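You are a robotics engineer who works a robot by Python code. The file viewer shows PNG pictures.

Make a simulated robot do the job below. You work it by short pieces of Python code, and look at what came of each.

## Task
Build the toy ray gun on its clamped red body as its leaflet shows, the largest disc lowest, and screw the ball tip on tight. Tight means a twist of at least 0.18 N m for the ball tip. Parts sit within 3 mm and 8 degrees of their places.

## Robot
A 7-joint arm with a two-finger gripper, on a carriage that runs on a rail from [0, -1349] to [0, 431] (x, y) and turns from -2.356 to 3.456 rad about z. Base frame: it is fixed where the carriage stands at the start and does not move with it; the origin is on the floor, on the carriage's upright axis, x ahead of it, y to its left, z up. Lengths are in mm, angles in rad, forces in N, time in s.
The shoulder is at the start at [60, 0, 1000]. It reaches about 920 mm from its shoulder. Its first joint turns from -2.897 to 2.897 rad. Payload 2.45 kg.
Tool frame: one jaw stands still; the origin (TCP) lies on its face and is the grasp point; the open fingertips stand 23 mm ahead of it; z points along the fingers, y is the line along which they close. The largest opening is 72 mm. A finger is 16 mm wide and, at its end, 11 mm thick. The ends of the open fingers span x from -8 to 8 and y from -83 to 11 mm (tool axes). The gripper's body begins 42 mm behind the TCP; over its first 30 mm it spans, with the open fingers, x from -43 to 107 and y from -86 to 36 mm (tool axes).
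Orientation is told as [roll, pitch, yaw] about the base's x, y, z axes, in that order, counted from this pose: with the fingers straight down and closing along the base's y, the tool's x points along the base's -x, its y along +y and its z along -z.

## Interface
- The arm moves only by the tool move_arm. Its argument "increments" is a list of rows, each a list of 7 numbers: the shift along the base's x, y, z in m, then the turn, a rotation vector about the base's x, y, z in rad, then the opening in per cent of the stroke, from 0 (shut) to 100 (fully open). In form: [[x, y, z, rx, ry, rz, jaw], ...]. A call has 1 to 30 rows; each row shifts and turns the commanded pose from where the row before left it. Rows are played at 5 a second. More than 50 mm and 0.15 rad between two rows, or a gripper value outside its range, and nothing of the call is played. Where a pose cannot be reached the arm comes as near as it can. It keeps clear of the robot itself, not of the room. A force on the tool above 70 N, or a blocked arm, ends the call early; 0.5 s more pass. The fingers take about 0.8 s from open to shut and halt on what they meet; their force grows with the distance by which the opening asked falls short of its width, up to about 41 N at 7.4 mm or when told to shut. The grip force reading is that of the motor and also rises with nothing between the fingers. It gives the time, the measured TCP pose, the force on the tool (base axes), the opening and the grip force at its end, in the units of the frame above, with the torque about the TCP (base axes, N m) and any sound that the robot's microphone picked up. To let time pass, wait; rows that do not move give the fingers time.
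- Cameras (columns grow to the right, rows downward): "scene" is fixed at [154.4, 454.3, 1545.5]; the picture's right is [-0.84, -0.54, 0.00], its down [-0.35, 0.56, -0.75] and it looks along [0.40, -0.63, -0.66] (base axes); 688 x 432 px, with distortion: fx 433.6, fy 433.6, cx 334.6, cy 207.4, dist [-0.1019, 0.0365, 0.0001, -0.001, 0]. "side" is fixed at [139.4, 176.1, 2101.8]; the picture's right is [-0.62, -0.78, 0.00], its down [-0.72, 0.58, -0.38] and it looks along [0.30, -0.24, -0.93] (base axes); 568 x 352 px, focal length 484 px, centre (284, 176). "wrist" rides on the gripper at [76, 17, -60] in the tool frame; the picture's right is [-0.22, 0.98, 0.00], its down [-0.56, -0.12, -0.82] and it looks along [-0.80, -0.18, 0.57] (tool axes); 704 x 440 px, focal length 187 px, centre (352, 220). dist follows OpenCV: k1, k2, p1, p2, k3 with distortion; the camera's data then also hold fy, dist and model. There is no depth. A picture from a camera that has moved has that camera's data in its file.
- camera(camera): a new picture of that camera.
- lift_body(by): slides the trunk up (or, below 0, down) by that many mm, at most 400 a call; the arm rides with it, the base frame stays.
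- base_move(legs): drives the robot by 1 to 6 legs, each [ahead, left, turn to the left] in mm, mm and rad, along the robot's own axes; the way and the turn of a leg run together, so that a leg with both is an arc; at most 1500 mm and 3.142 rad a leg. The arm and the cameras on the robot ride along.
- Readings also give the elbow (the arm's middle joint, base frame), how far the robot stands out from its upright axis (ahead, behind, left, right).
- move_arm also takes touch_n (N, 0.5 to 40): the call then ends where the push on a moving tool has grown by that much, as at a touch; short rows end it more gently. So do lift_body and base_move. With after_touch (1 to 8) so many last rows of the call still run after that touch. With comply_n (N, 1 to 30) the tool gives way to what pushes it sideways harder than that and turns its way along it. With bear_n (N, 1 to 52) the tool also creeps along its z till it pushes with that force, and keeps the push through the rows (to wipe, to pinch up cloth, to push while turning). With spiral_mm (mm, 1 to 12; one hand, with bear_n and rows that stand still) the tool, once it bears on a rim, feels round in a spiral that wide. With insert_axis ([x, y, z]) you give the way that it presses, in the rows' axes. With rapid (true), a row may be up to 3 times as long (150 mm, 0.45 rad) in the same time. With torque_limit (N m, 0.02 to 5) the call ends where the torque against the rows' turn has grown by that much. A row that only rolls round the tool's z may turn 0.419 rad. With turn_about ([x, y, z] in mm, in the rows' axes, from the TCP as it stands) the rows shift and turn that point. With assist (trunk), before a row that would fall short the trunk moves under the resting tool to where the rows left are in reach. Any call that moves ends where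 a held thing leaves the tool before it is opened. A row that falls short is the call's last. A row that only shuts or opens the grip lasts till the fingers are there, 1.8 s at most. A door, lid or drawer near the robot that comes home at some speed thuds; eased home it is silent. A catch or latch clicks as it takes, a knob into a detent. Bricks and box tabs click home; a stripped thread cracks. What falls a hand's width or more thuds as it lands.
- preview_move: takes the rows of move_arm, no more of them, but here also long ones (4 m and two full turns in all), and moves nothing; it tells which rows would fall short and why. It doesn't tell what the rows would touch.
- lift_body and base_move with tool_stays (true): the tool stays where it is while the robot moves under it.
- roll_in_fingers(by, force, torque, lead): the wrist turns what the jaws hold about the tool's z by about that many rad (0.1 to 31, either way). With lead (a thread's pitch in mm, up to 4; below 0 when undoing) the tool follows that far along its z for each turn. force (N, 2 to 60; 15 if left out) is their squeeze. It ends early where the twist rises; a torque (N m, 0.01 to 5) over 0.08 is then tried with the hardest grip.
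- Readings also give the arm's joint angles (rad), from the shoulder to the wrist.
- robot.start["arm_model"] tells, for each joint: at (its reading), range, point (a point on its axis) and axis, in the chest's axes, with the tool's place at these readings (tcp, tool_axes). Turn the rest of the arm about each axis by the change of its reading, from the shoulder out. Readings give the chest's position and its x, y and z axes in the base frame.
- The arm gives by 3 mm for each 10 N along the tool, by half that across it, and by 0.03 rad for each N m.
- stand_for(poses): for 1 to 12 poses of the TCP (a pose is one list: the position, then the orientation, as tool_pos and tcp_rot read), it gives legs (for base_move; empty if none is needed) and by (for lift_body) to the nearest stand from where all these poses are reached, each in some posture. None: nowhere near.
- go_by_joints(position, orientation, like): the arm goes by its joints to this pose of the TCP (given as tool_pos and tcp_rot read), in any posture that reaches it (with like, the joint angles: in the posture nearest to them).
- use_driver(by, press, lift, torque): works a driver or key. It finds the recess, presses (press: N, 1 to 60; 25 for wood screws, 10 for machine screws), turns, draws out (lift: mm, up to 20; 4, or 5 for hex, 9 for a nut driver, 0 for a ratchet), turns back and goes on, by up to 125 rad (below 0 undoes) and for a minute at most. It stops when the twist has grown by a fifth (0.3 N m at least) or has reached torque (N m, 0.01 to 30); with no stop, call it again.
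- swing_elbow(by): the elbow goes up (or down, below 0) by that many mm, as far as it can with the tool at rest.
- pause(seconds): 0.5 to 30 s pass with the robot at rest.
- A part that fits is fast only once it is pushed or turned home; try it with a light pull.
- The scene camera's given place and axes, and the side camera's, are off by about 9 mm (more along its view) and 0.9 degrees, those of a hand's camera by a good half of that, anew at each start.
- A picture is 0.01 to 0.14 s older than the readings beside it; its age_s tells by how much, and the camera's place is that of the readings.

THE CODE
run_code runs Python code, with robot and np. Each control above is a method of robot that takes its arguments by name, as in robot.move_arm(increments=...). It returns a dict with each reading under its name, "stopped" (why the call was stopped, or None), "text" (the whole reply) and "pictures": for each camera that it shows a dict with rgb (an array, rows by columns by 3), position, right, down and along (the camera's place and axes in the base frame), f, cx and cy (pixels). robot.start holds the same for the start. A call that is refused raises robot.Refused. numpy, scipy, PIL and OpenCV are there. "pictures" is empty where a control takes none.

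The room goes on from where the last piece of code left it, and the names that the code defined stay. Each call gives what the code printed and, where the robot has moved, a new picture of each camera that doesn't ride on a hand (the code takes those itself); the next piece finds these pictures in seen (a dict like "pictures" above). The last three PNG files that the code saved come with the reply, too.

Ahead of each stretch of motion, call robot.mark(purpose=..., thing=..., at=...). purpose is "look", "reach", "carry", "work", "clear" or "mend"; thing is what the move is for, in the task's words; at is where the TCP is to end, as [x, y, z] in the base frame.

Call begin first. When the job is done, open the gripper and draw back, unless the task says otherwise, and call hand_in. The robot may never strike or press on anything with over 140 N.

Request:
begin()

```text
The code runs in /workdir/runs/start0.
clock: 0.0
tool_pos: [374.2, -155.2, 1154.2]
tcp_rot: [-0.001, -0.001, 0.0]
force: [0.4, 0.7, -0.1]
torque: [-0.02, 0.01, 0.0]
finger_gap: 72.0
grip_force: 0.1
joint angles: [0.41, -0.017, -0.049, 1.92, -0.426, 1.47, -0.881]
elbow: [86.3, -14.2, 1407.2]
trunk travel left (down, up): [-483.0, 107.0]
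robot x, y, heading: [-0.8, 0.5, -0.001]
stands out: [439.0, 228.0, 641.0, 1559.0]
chest position: [-0.0, 0.9, 999.1]
chest axes: [[1.0, 0.0, 0.0], [0.0, 1.0, 0.0], [0.0, 0.0, 1.0]]
at 0 s; pictures: scene, side
```

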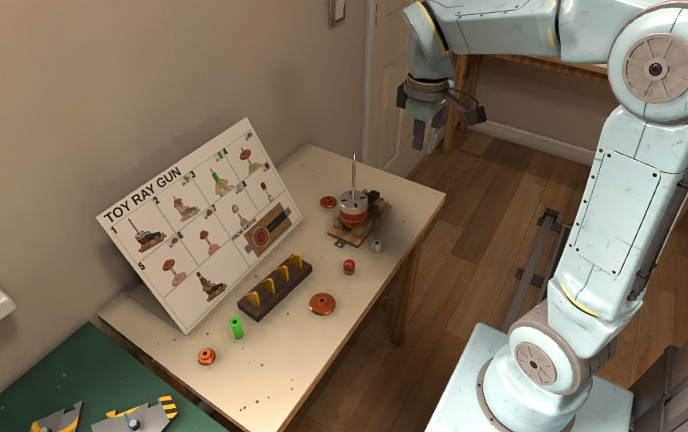

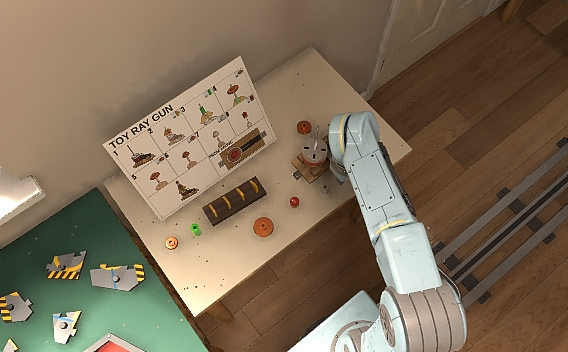

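```python
from PIL import Image
import cv2
print(robot.start.keys())
print(robot.start['arm_model'])
P=robot.start['pictures']
for k,p in P.items(): print(k,{a:b for a,b in p.items() if a!='rgb'})
def crop(p,box,s,name):
    im=p['rgb'] if isinstance(p,dict) else p
    im=Image.fromarray(np.clip(im,0,255).astype(np.uint8)).crop(box)
    im=im.resize((int(im.width*s),int(im.height*s)),Image.LANCZOS); im.save(name)
crop(P['scene'],(85,105,325,345),5,'a.png')
crop(P['scene'],(180,140,420,380),5,'b.png')
w=robot.camera(camera='wrist'); W0=w['pictures']['wrist']
print({a:b for a,b in W0.items() if a!='rgb'})
crop(W0,(0,0,704,440),2,'c.png')
```

```text
dict_keys(['stopped', 'text', 'clock', 'tool_pos', 'tcp_rot', 'force', 'torque', 'finger_gap', 'grip_force', 'joint angles', 'elbow', 'trunk travel left (down, up)', 'robot x, y, heading', 'stands out', 'chest position', 'chest axes', 'pictures', 'arm_model'])
{'at': [0.40998, -0.01693, -0.04835, 1.91986, -0.42516, 1.46922, -0.88226], 'range': [[-2.86234, 2.86234], [-1.46608, 2.05949], [-2.56563, 2.56563], [0.03491, 2.56563], [-2.86234, 2.86234], [-2.86234, 2.86234], [-3.00197, 3.00197]], 'point': [[60.0, 0.0, -168.4], [60.0, 0.0, 0.0], [58.1, 0.8, 121.7], [88.0, -14.2, 406.5], [187.2, -63.1, 408.8], [374.0, -155.2, 336.9], [374.1, -155.2, 266.9]], 'axis': [[0.0, 0.0, -1.0], [0.3985, 0.9171, 0.0], [-0.0155, 0.0067, 0.9999], [0.4424, 0.8968, 0.0008], [0.8479, -0.4179, -0.3261], [0.6687, 0.5502, -0.5001], [0.0001, 0.0, -1.0]], 'slides': [False, False, False, False, False, False, False], 'tcp': [374.1, -155.2, 155.3], 'tool_axes': [[-1.0, 0.0001, -0.0001], [0.0001, 1.0, 0.0], [0.0001, 0.0, -1.0]]}
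scene {'position': array([ 154.4,  454.3, 1545.5]), 'right': array([-0.8429, -0.5381,  0.    ]), 'down': array([-0.3548,  0.5557, -0.7519]), 'along': array([ 0.4046, -0.6338, -0.6593]), 'f': 433.6, 'cx': 334.6, 'cy': 207.4, 'fy': 433.6, 'dist': array([-1.019e-01,  3.650e-02,  1.000e-04, -1.000e-03,  0.000e+00]), 'model': 'radial', 'age_s': 0.028}
wrist {'position': array([ 298. , -136.9, 1214.6]), 'right': array([ 2.162e-01,  9.763e-01, -6.000e-04]), 'down': array([ 0.5597, -0.1234,  0.8195]), 'along': array([ 0.8   , -0.1775, -0.5731]), 'f': 186.7, 'cx': 352.0, 'cy': 220.0, 'age_s': 0.039}
side {'position': array([ 139.4,  176.1, 2101.8]), 'right': array([-0.622, -0.783,  0.   ]), 'down': array([-0.7244,  0.5754, -0.3798]), 'along': array([ 0.2974, -0.2362, -0.9251]), 'f': 483.6, 'cx': 284.0, 'cy': 176.0, 'age_s': 0.032}
{'position': array([ 298. , -136.9, 1214.6]), 'right': array([ 2.162e-01,  9.763e-01, -6.000e-04]), 'down': array([ 0.5597, -0.1234,  0.8195]), 'along': array([ 0.8   , -0.1775, -0.5731]), 'f': 186.7, 'cx': 352.0, 'cy': 220.0, 'age_s': 0.039}
at 0 s; pictures: a.png, b.png, c.png
```

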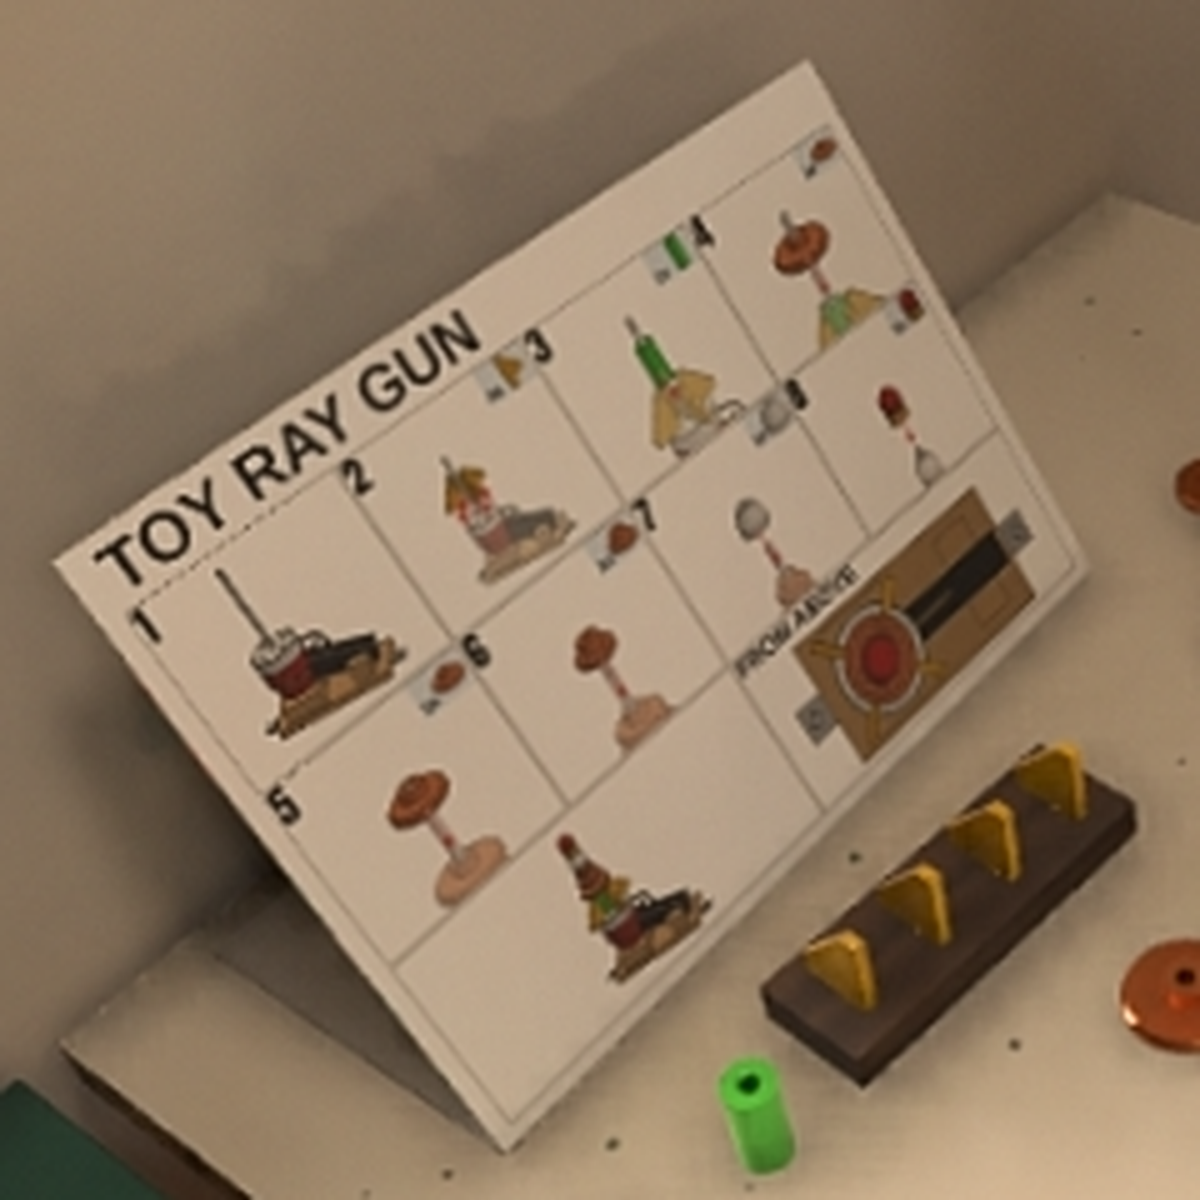

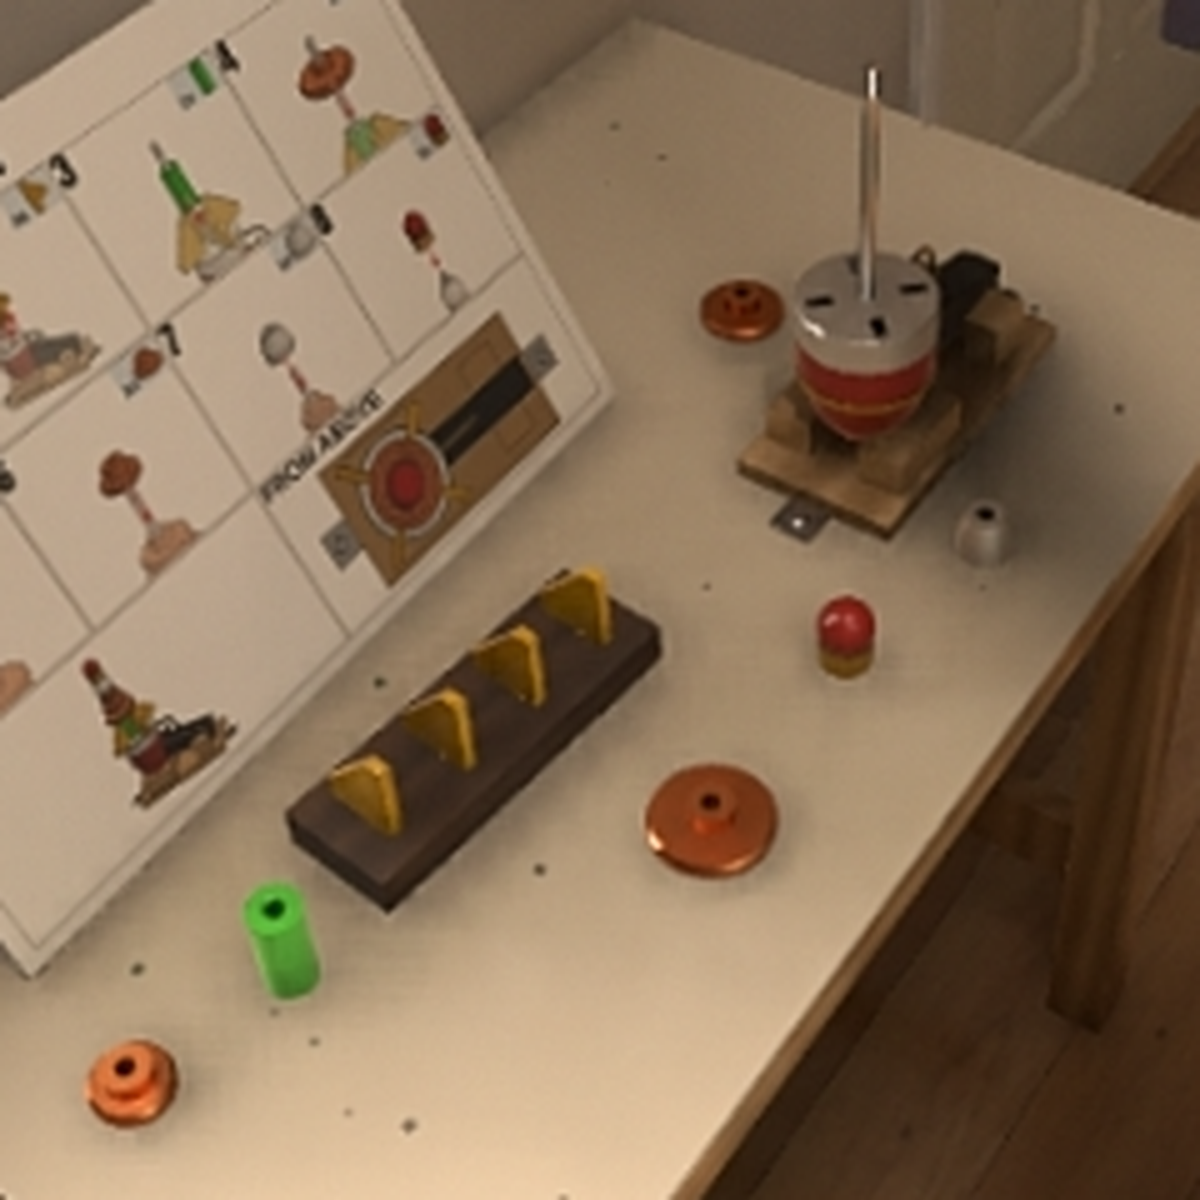

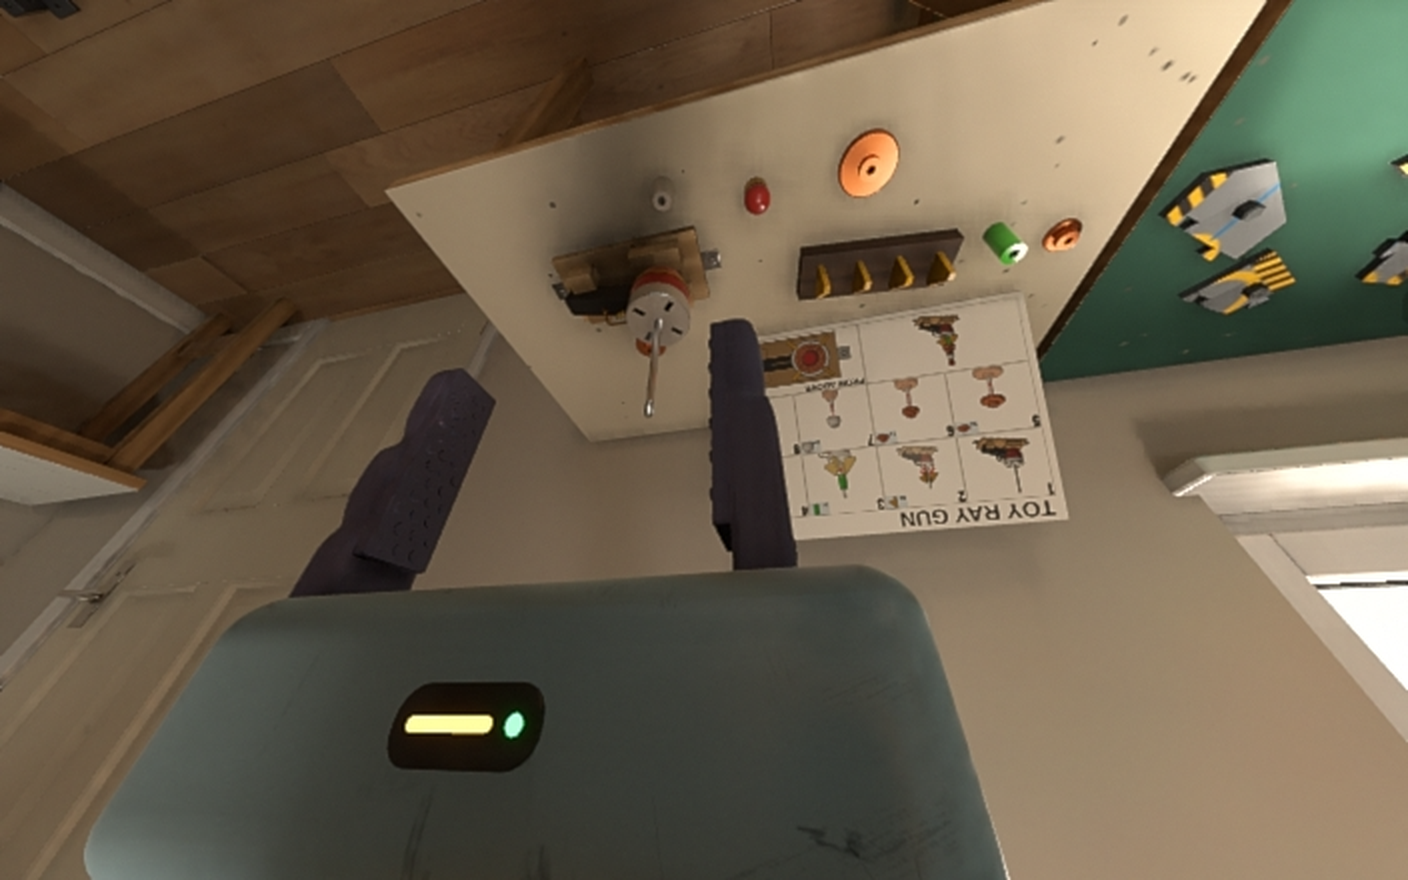

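```python
def avg(cam,n=8):
    ps=[robot.camera(camera=cam)['pictures'][cam] for _ in range(n)]
    p=dict(ps[-1]); p['rgb']=np.mean([q['rgb'].astype(np.float32) for q in ps],0)
    p['sd']=np.std([q['rgb'].astype(np.float32) for q in ps],0).mean()
    return p
S0=avg('scene',12); D0=avg('side',12); W0=avg('wrist',12)
print(S0['sd'],D0['sd'],W0['sd'])
src=np.float32([[85+52/5,105+560/5],[85+808/5,105+58/5],[85+1090/5,105+572/5],[85+507/5,105+1153/5]])-0.5
dst=np.float32([[0,0],[1500,0],[1500,1100],[0,1100]])
H=cv2.getPerspectiveTransform(src,dst)
im=cv2.warpPerspective(S0['rgb'],H,(1500,1100),flags=cv2.INTER_LANCZOS4)
Image.fromarray(np.clip(im*1.25,0,255).astype(np.uint8)).save('a.png')
crop(D0,(150,100,350,270),7,'b.png')
crop(W0,(260,50,560,220),5,'c.png')
print(robot.camera(camera='side')['text'])
```

```text
0.74054974 0.75124204 4.08022
taken
at 0 s; pictures: a.png, b.png, c.png
```

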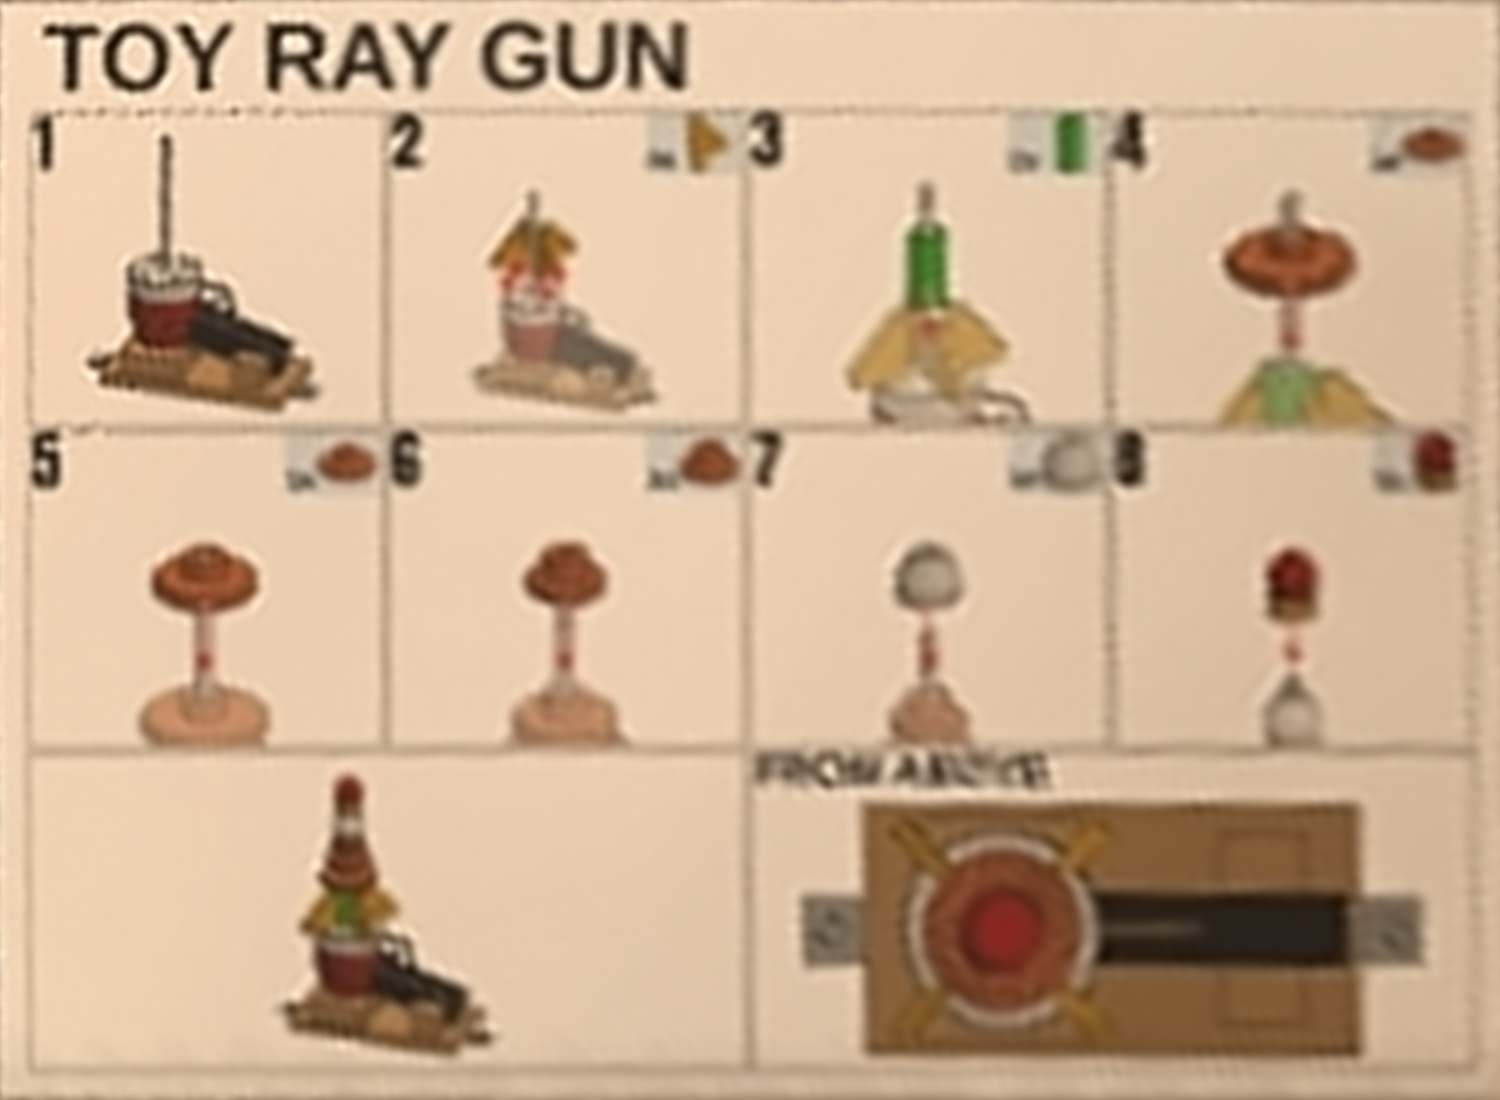

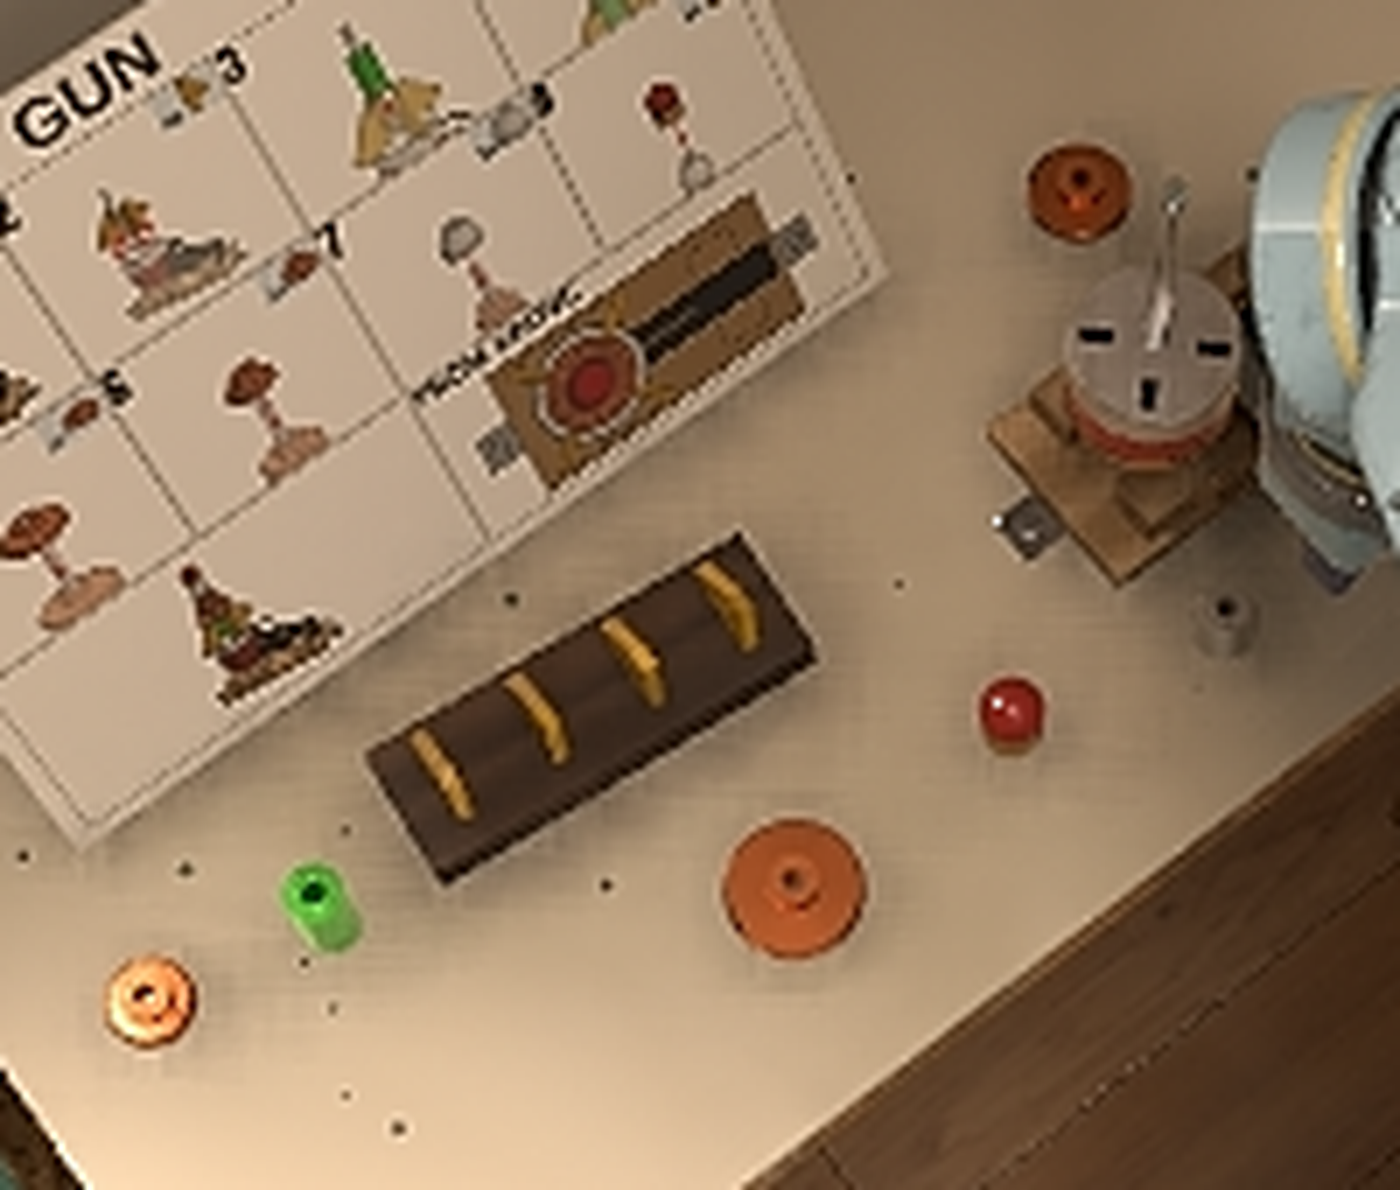

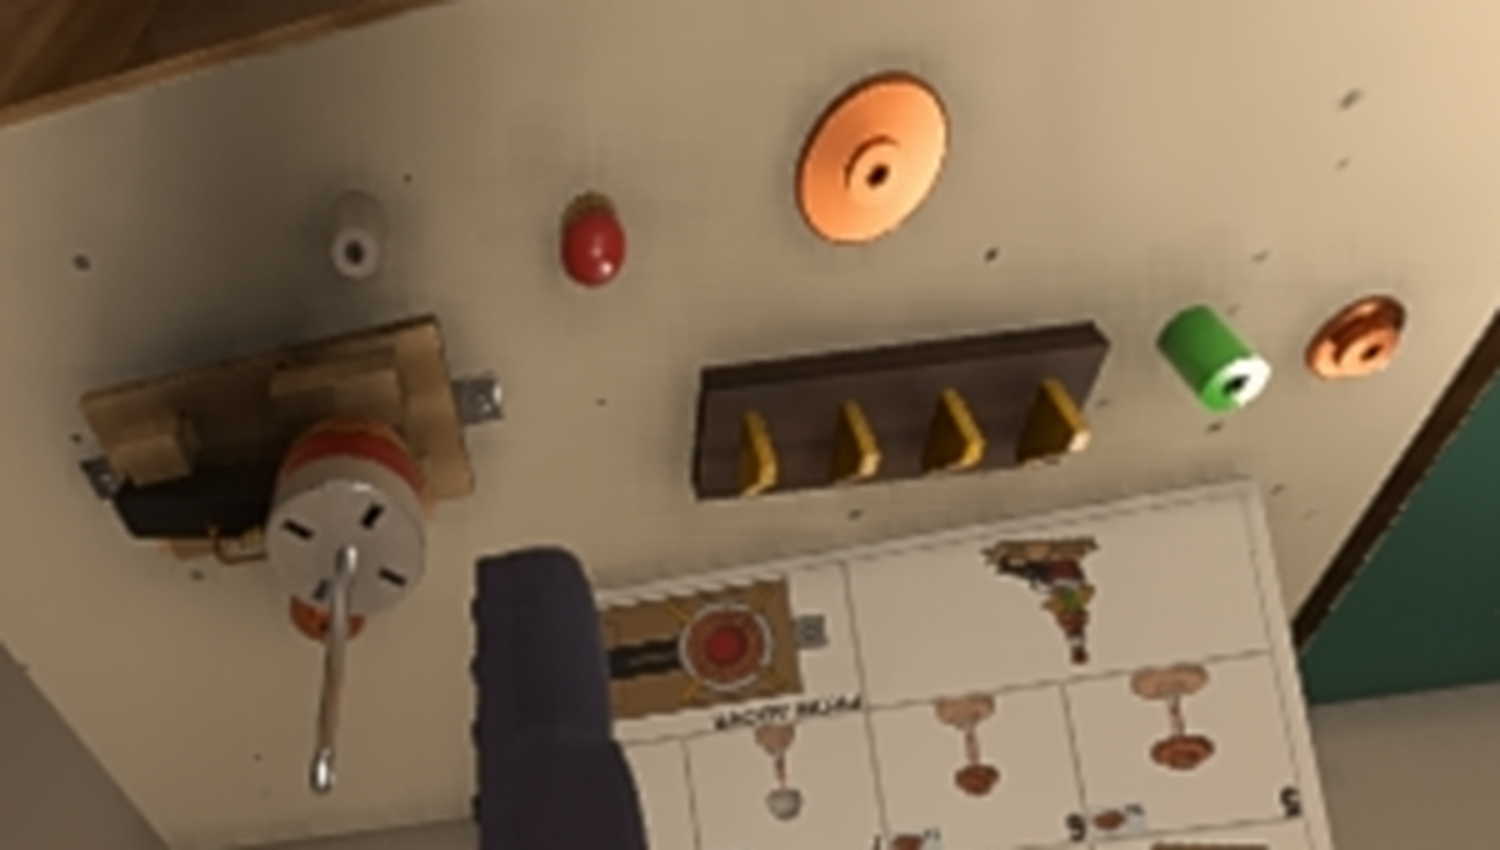

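```python
from scipy.spatial.transform import Rotation as Rot
from scipy.optimize import least_squares
def Rc(p): 
    M=np.array([p['right'],p['down'],p['along']]).T
    u,_,v=np.linalg.svd(M); return u@v
def proj(p,X):
    X=np.atleast_2d(np.array(X,float)); c=(X-p['position'])@Rc(p)
    x=c[:,0]/c[:,2]; y=c[:,1]/c[:,2]
    if 'dist' in p:
        k1,k2,p1,p2,k3=p['dist']; r2=x*x+y*y; d=1+k1*r2+k2*r2**2+k3*r2**3
        x,y=x*d+2*p1*x*y+p2*(r2+2*x*x), y*d+p1*(r2+2*y*y)+2*p2*x*y
    return np.c_[p['cx']+p['f']*x,p['cy']+p['f']*y]
def ray(p,uv):
    x=(uv[0]-p['cx'])/p['f']; y=(uv[1]-p['cy'])/p['f']
    if 'dist' in p:
        x,y=cv2.undistortPoints(np.array([[[x,y]]],float),np.eye(3),np.array(p['dist']))[0,0]
    d=Rc(p)@np.array([x,y,1]); return d/np.linalg.norm(d)
def tri(obs):
    A=np.zeros((3,3));b=np.zeros(3)
    for p,uv in obs:
        d=ray(p,uv);M=np.eye(3)-np.outer(d,d);A+=M;b+=M@p['position']
    return np.linalg.solve(A,b)
def onz(p,uv,z):
    d=ray(p,uv); return p['position']+d*(z-p['position'][2])/d[2]
s=lambda x,y:(180+x/5,140+y/5); d=lambda x,y:(150+x/7,100+y/7); w=lambda x,y:(260+x/5,50+y/5)
F={'big':(s(710,802),d(792,879),w(877,175)),
'green':(s(273,908),d(313,891),w(1236,384)),
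'small':(s(125,1068),d(143,993),w(1371,351)),
'cone':(s(986,513),d(1226,607),w(354,253)),
'mid':(s(741,291),d(1080,178),None),
'slotA':(s(879,326),d(1149,394),w(372,515)),
'slotB':(s(913,289),d(1215,348),w(298,529)),
'slotC':(s(818,302),d(1094,335),w(392,577)),
'rod':(s(873,68),d(1175,187),w(321,783)),
'k1':(s(540,869),d(606,885),w(992,254)),
'k2':(s(707,586),d(899,583),w(601,402)),
'k3':(s(380,682),d(511,599),w(855,514)),
'k4':(s(409,1126),d(398,1128),w(1350,98)),
'k5':(s(138,969),d(186,869),w(1214,427)),
'k6':(s(314,1042),d(333,1008),w(1260,256)),
'k7':(s(1119,409),None,w(82,262)),
'k8':(s(348,1112),d(346,1095),w(1343,163)),
'b1':(s(890,528),d(1120,581),w(436,322)),
'b2':(s(738,458),d(987,428),w(474,492)),
'r1':(s(662,630),d(818,652),w(702,386)),
'r2':(s(385,885),d(442,877),w(1110,343)),
'r3':(s(286,815),d(364,755),None),
}
for k,v in F.items():
    o=[(p,uv) for p,uv in zip((S0,D0,W0),v) if uv is not None]
    X=tri(o); print(k,X.round(1),[np.round(proj(p,X)[0]-uv,1) for p,uv in o])
crop(S0,(230,245,320,330),14,'a.png')
crop(W0,(390,105,495,160),14,'b.png')
crop(S0,(315,145,405,260),10,'c.png')
```

```text
big [480.8 -12.4 784.1] [array([ 1.5, -1.4]), array([-2.1,  1.7]), array([-2.2,  1.1])]
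green [585.1 142.9 814.3] [array([ 1.8, -1.7]), array([-2. ,  2.1]), array([-2.2,  1.2])]
small [602.6 218.1 783.7] [array([ 1.5, -1.9]), array([-1.7,  2.1]), array([-2.,  1.])]
cone [ 462.2 -225.   785.2] [array([ 0.8, -0.4]), array([-2.3,  1.4]), array([-2.7,  1.1])]
mid [ 666.5 -320.2  764.6] [array([1.1, 0.3]), array([-0.8, -0.5])]
slotA [ 531.5 -234.3  866.4] [array([ 0.8, -0.2]), array([-2.5,  1.5]), array([-2.9,  1. ])]
slotB [ 532.5 -269.2  863.7] [array([ 0.8, -0. ]), array([-2.7,  1.2]), array([-3.1,  0.8])]
slotC [ 566.  -234.7  865.3] [array([ 0.8, -0.2]), array([-2.4,  1.4]), array([-2.5,  0.9])]
rod [ 550.  -252.2  996.8] [array([0.9, 0.1]), array([-2.8,  1.1]), array([-3.4,  0.9])]
k1 [529.9  46.  767.4] [array([ 1.4, -1.5]), array([-1.9,  1.8]), array([-1.9,  1. ])]
k2 [ 561.1 -128.8  765.4] [array([ 1.2, -1. ]), array([-2.4,  1.7]), array([-2.1,  0.8])]
k3 [655.8   3.4 766.2] [array([ 1.1, -1.2]), array([-1.9,  1.9]), array([-1.7,  0.7])]
k4 [500.7 169.6 766.7] [array([ 1.7, -1.9]), array([-1.9,  1.8]), array([-2.1,  1.1])]
k5 [641.7 176.4 765.8] [array([ 1.3, -1.8]), array([-1.7,  2. ]), array([-1.8,  0.7])]
k6 [556.8 162.  766.2] [array([ 1.5, -1.7]), array([-1.8,  1.8]), array([-1.9,  0.9])]
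k7 [ 444.9 -338.   772.3] [array([0.2, 0.1]), array([0.2, 0.4])]
k8 [524.4 178.2 767.1] [array([ 1.7, -1.9]), array([-1.9,  1.8]), array([-2.,  1.])]
b1 [ 500.8 -199.4  776.5] [array([ 1. , -0.6]), array([-2.5,  1.7]), array([-2.6,  1. ])]
b2 [ 590.5 -200.2  776. ] [array([ 0.9, -0.5]), array([-2.3,  1.6]), array([-2.2,  0.9])]
r1 [552.7 -80.7 784. ] [array([ 1.5, -0.8]), array([-2.2,  1.2]), array([-1.7,  0.8])]
r2 [568.6  97.9 788.4] [array([ 1.8, -1.6]), array([-2.2,  1.5]), array([-1.7,  0.4])]
r3 [643.   84.7 760.2] [array([1. , 0.2]), array([-0.7, -0.3])]
at 0 s; pictures: a.png, b.png, c.png
```

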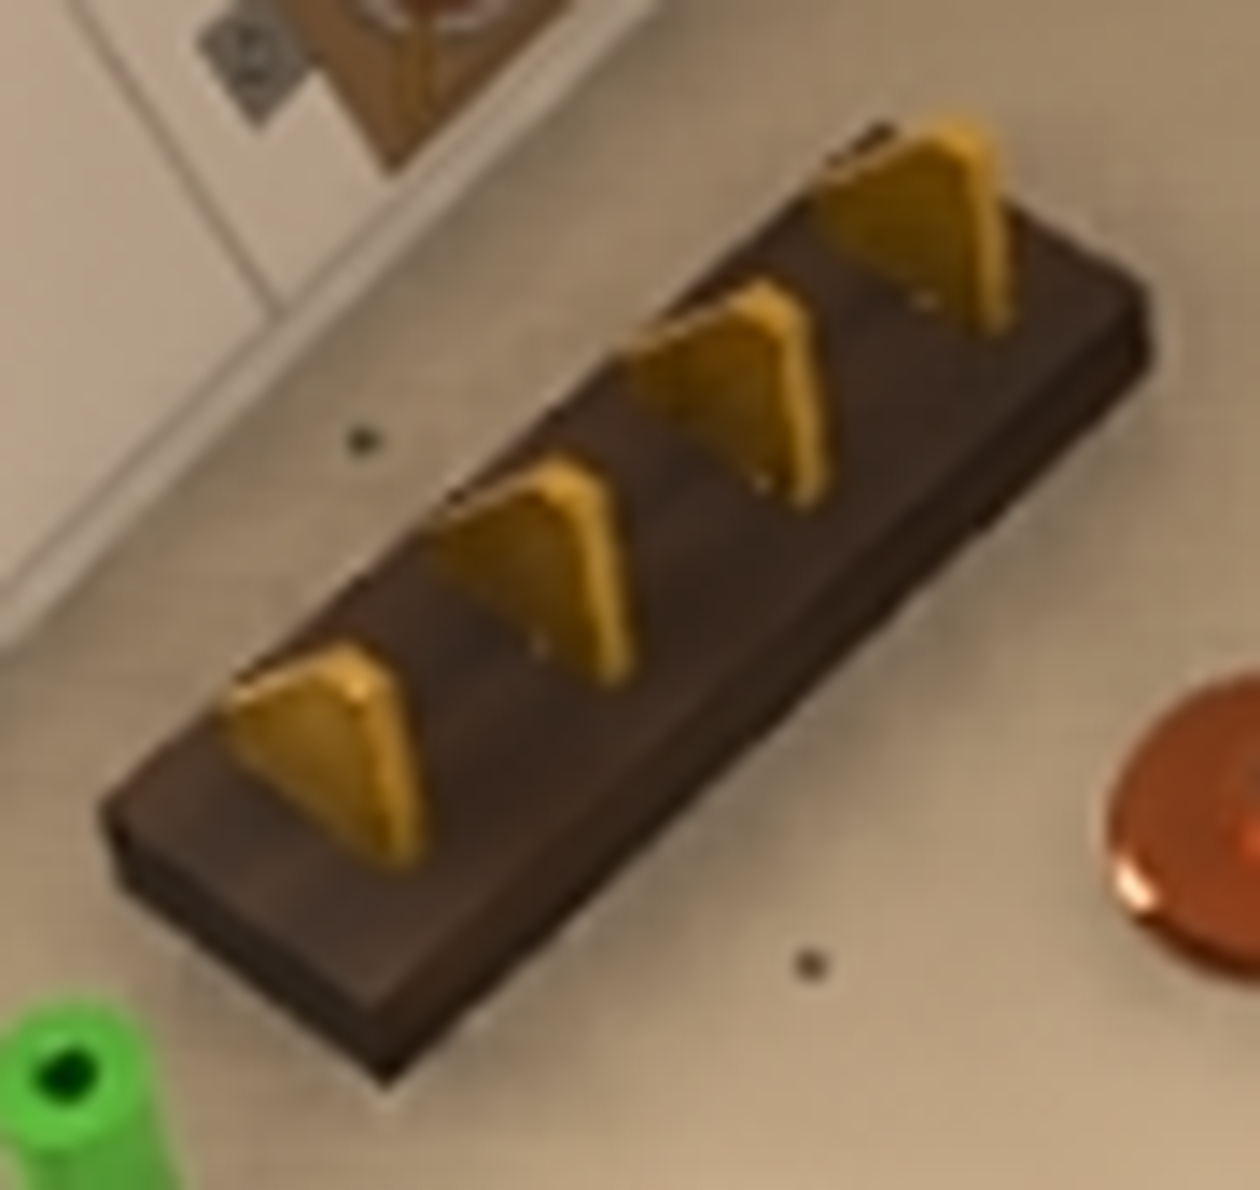

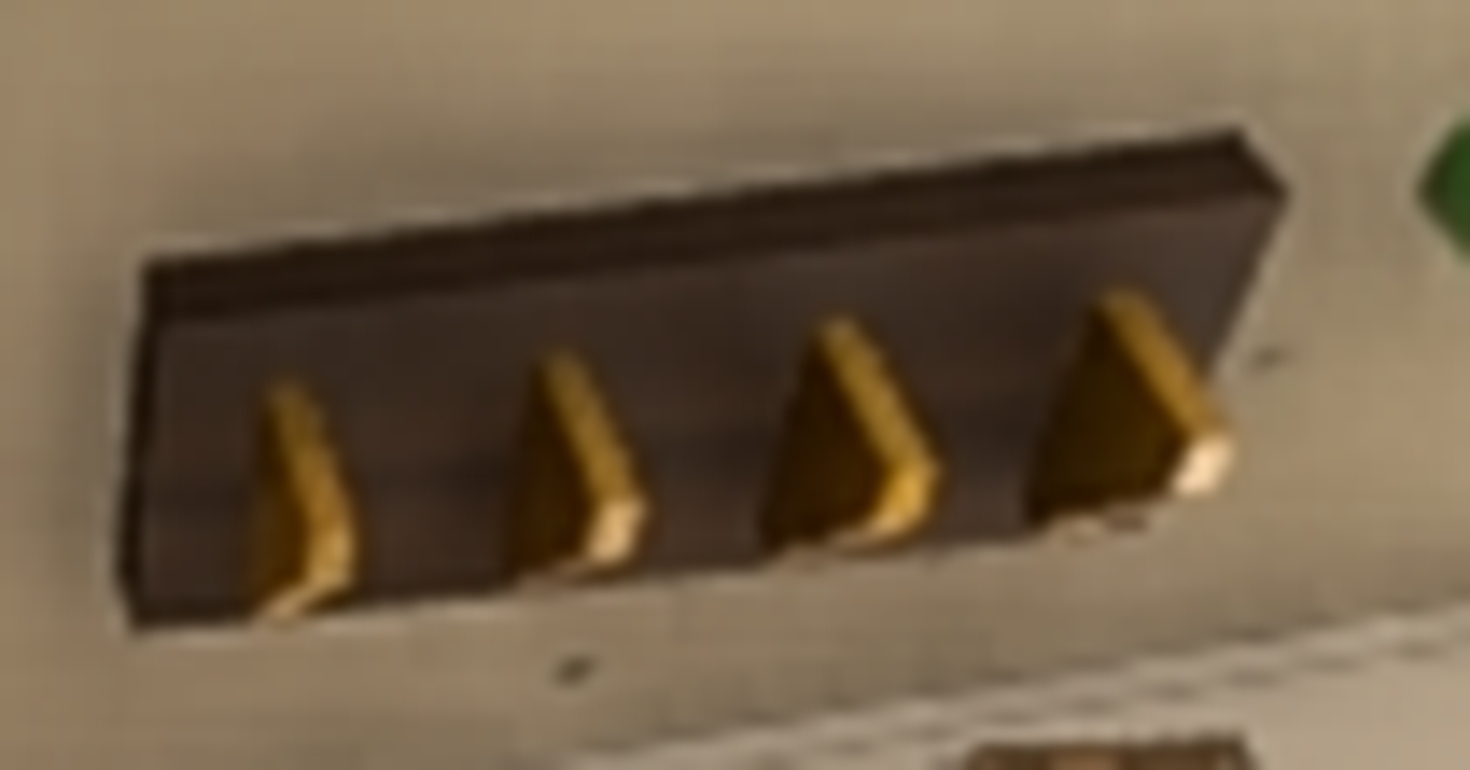

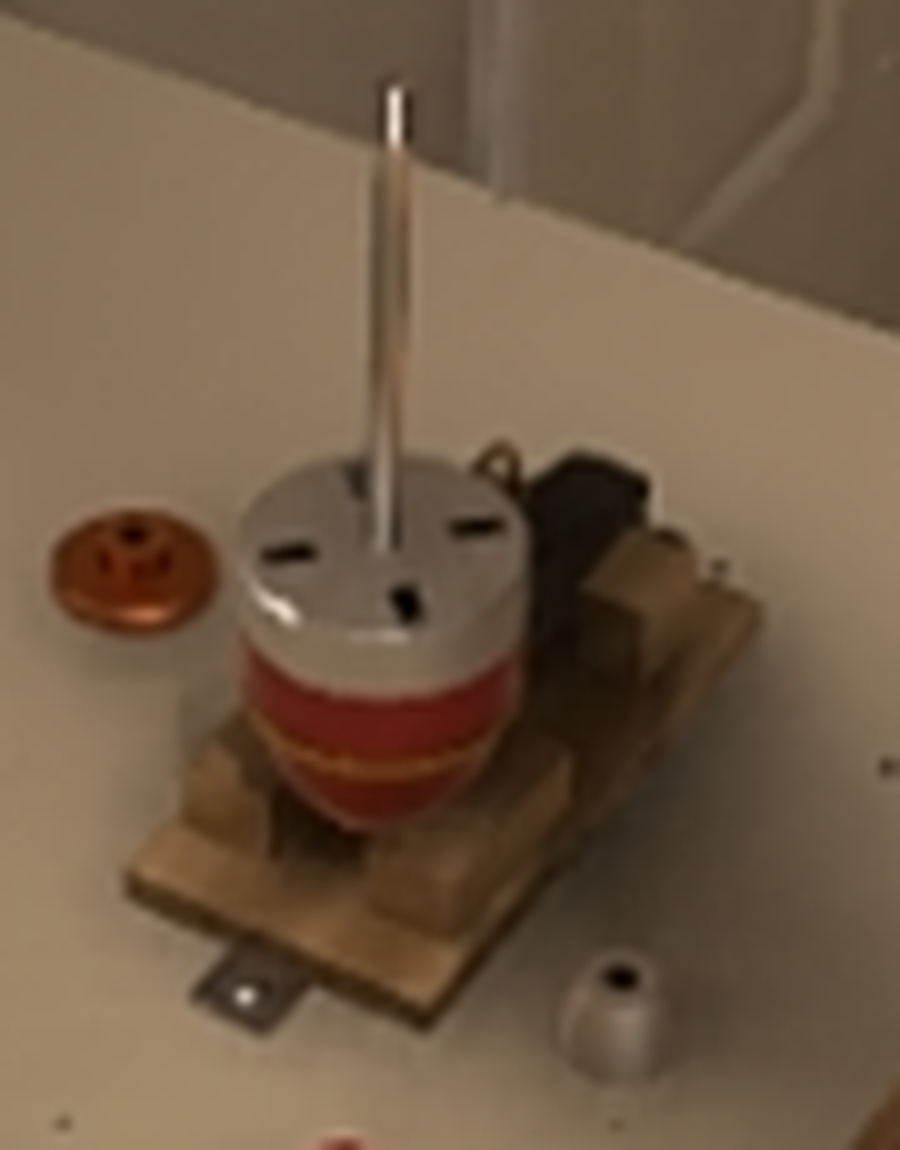

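```python
crop({'rgb':S0['rgb']*1.6},(380,0,510,160),8,'a.png')
crop({'rgb':D0['rgb']*1.3},(285,100,395,200),10,'b.png')
crop(D0,(90,40,290,240),6,'c.png')
```

```text
at 0 s; pictures: a.png, b.png, c.png
```

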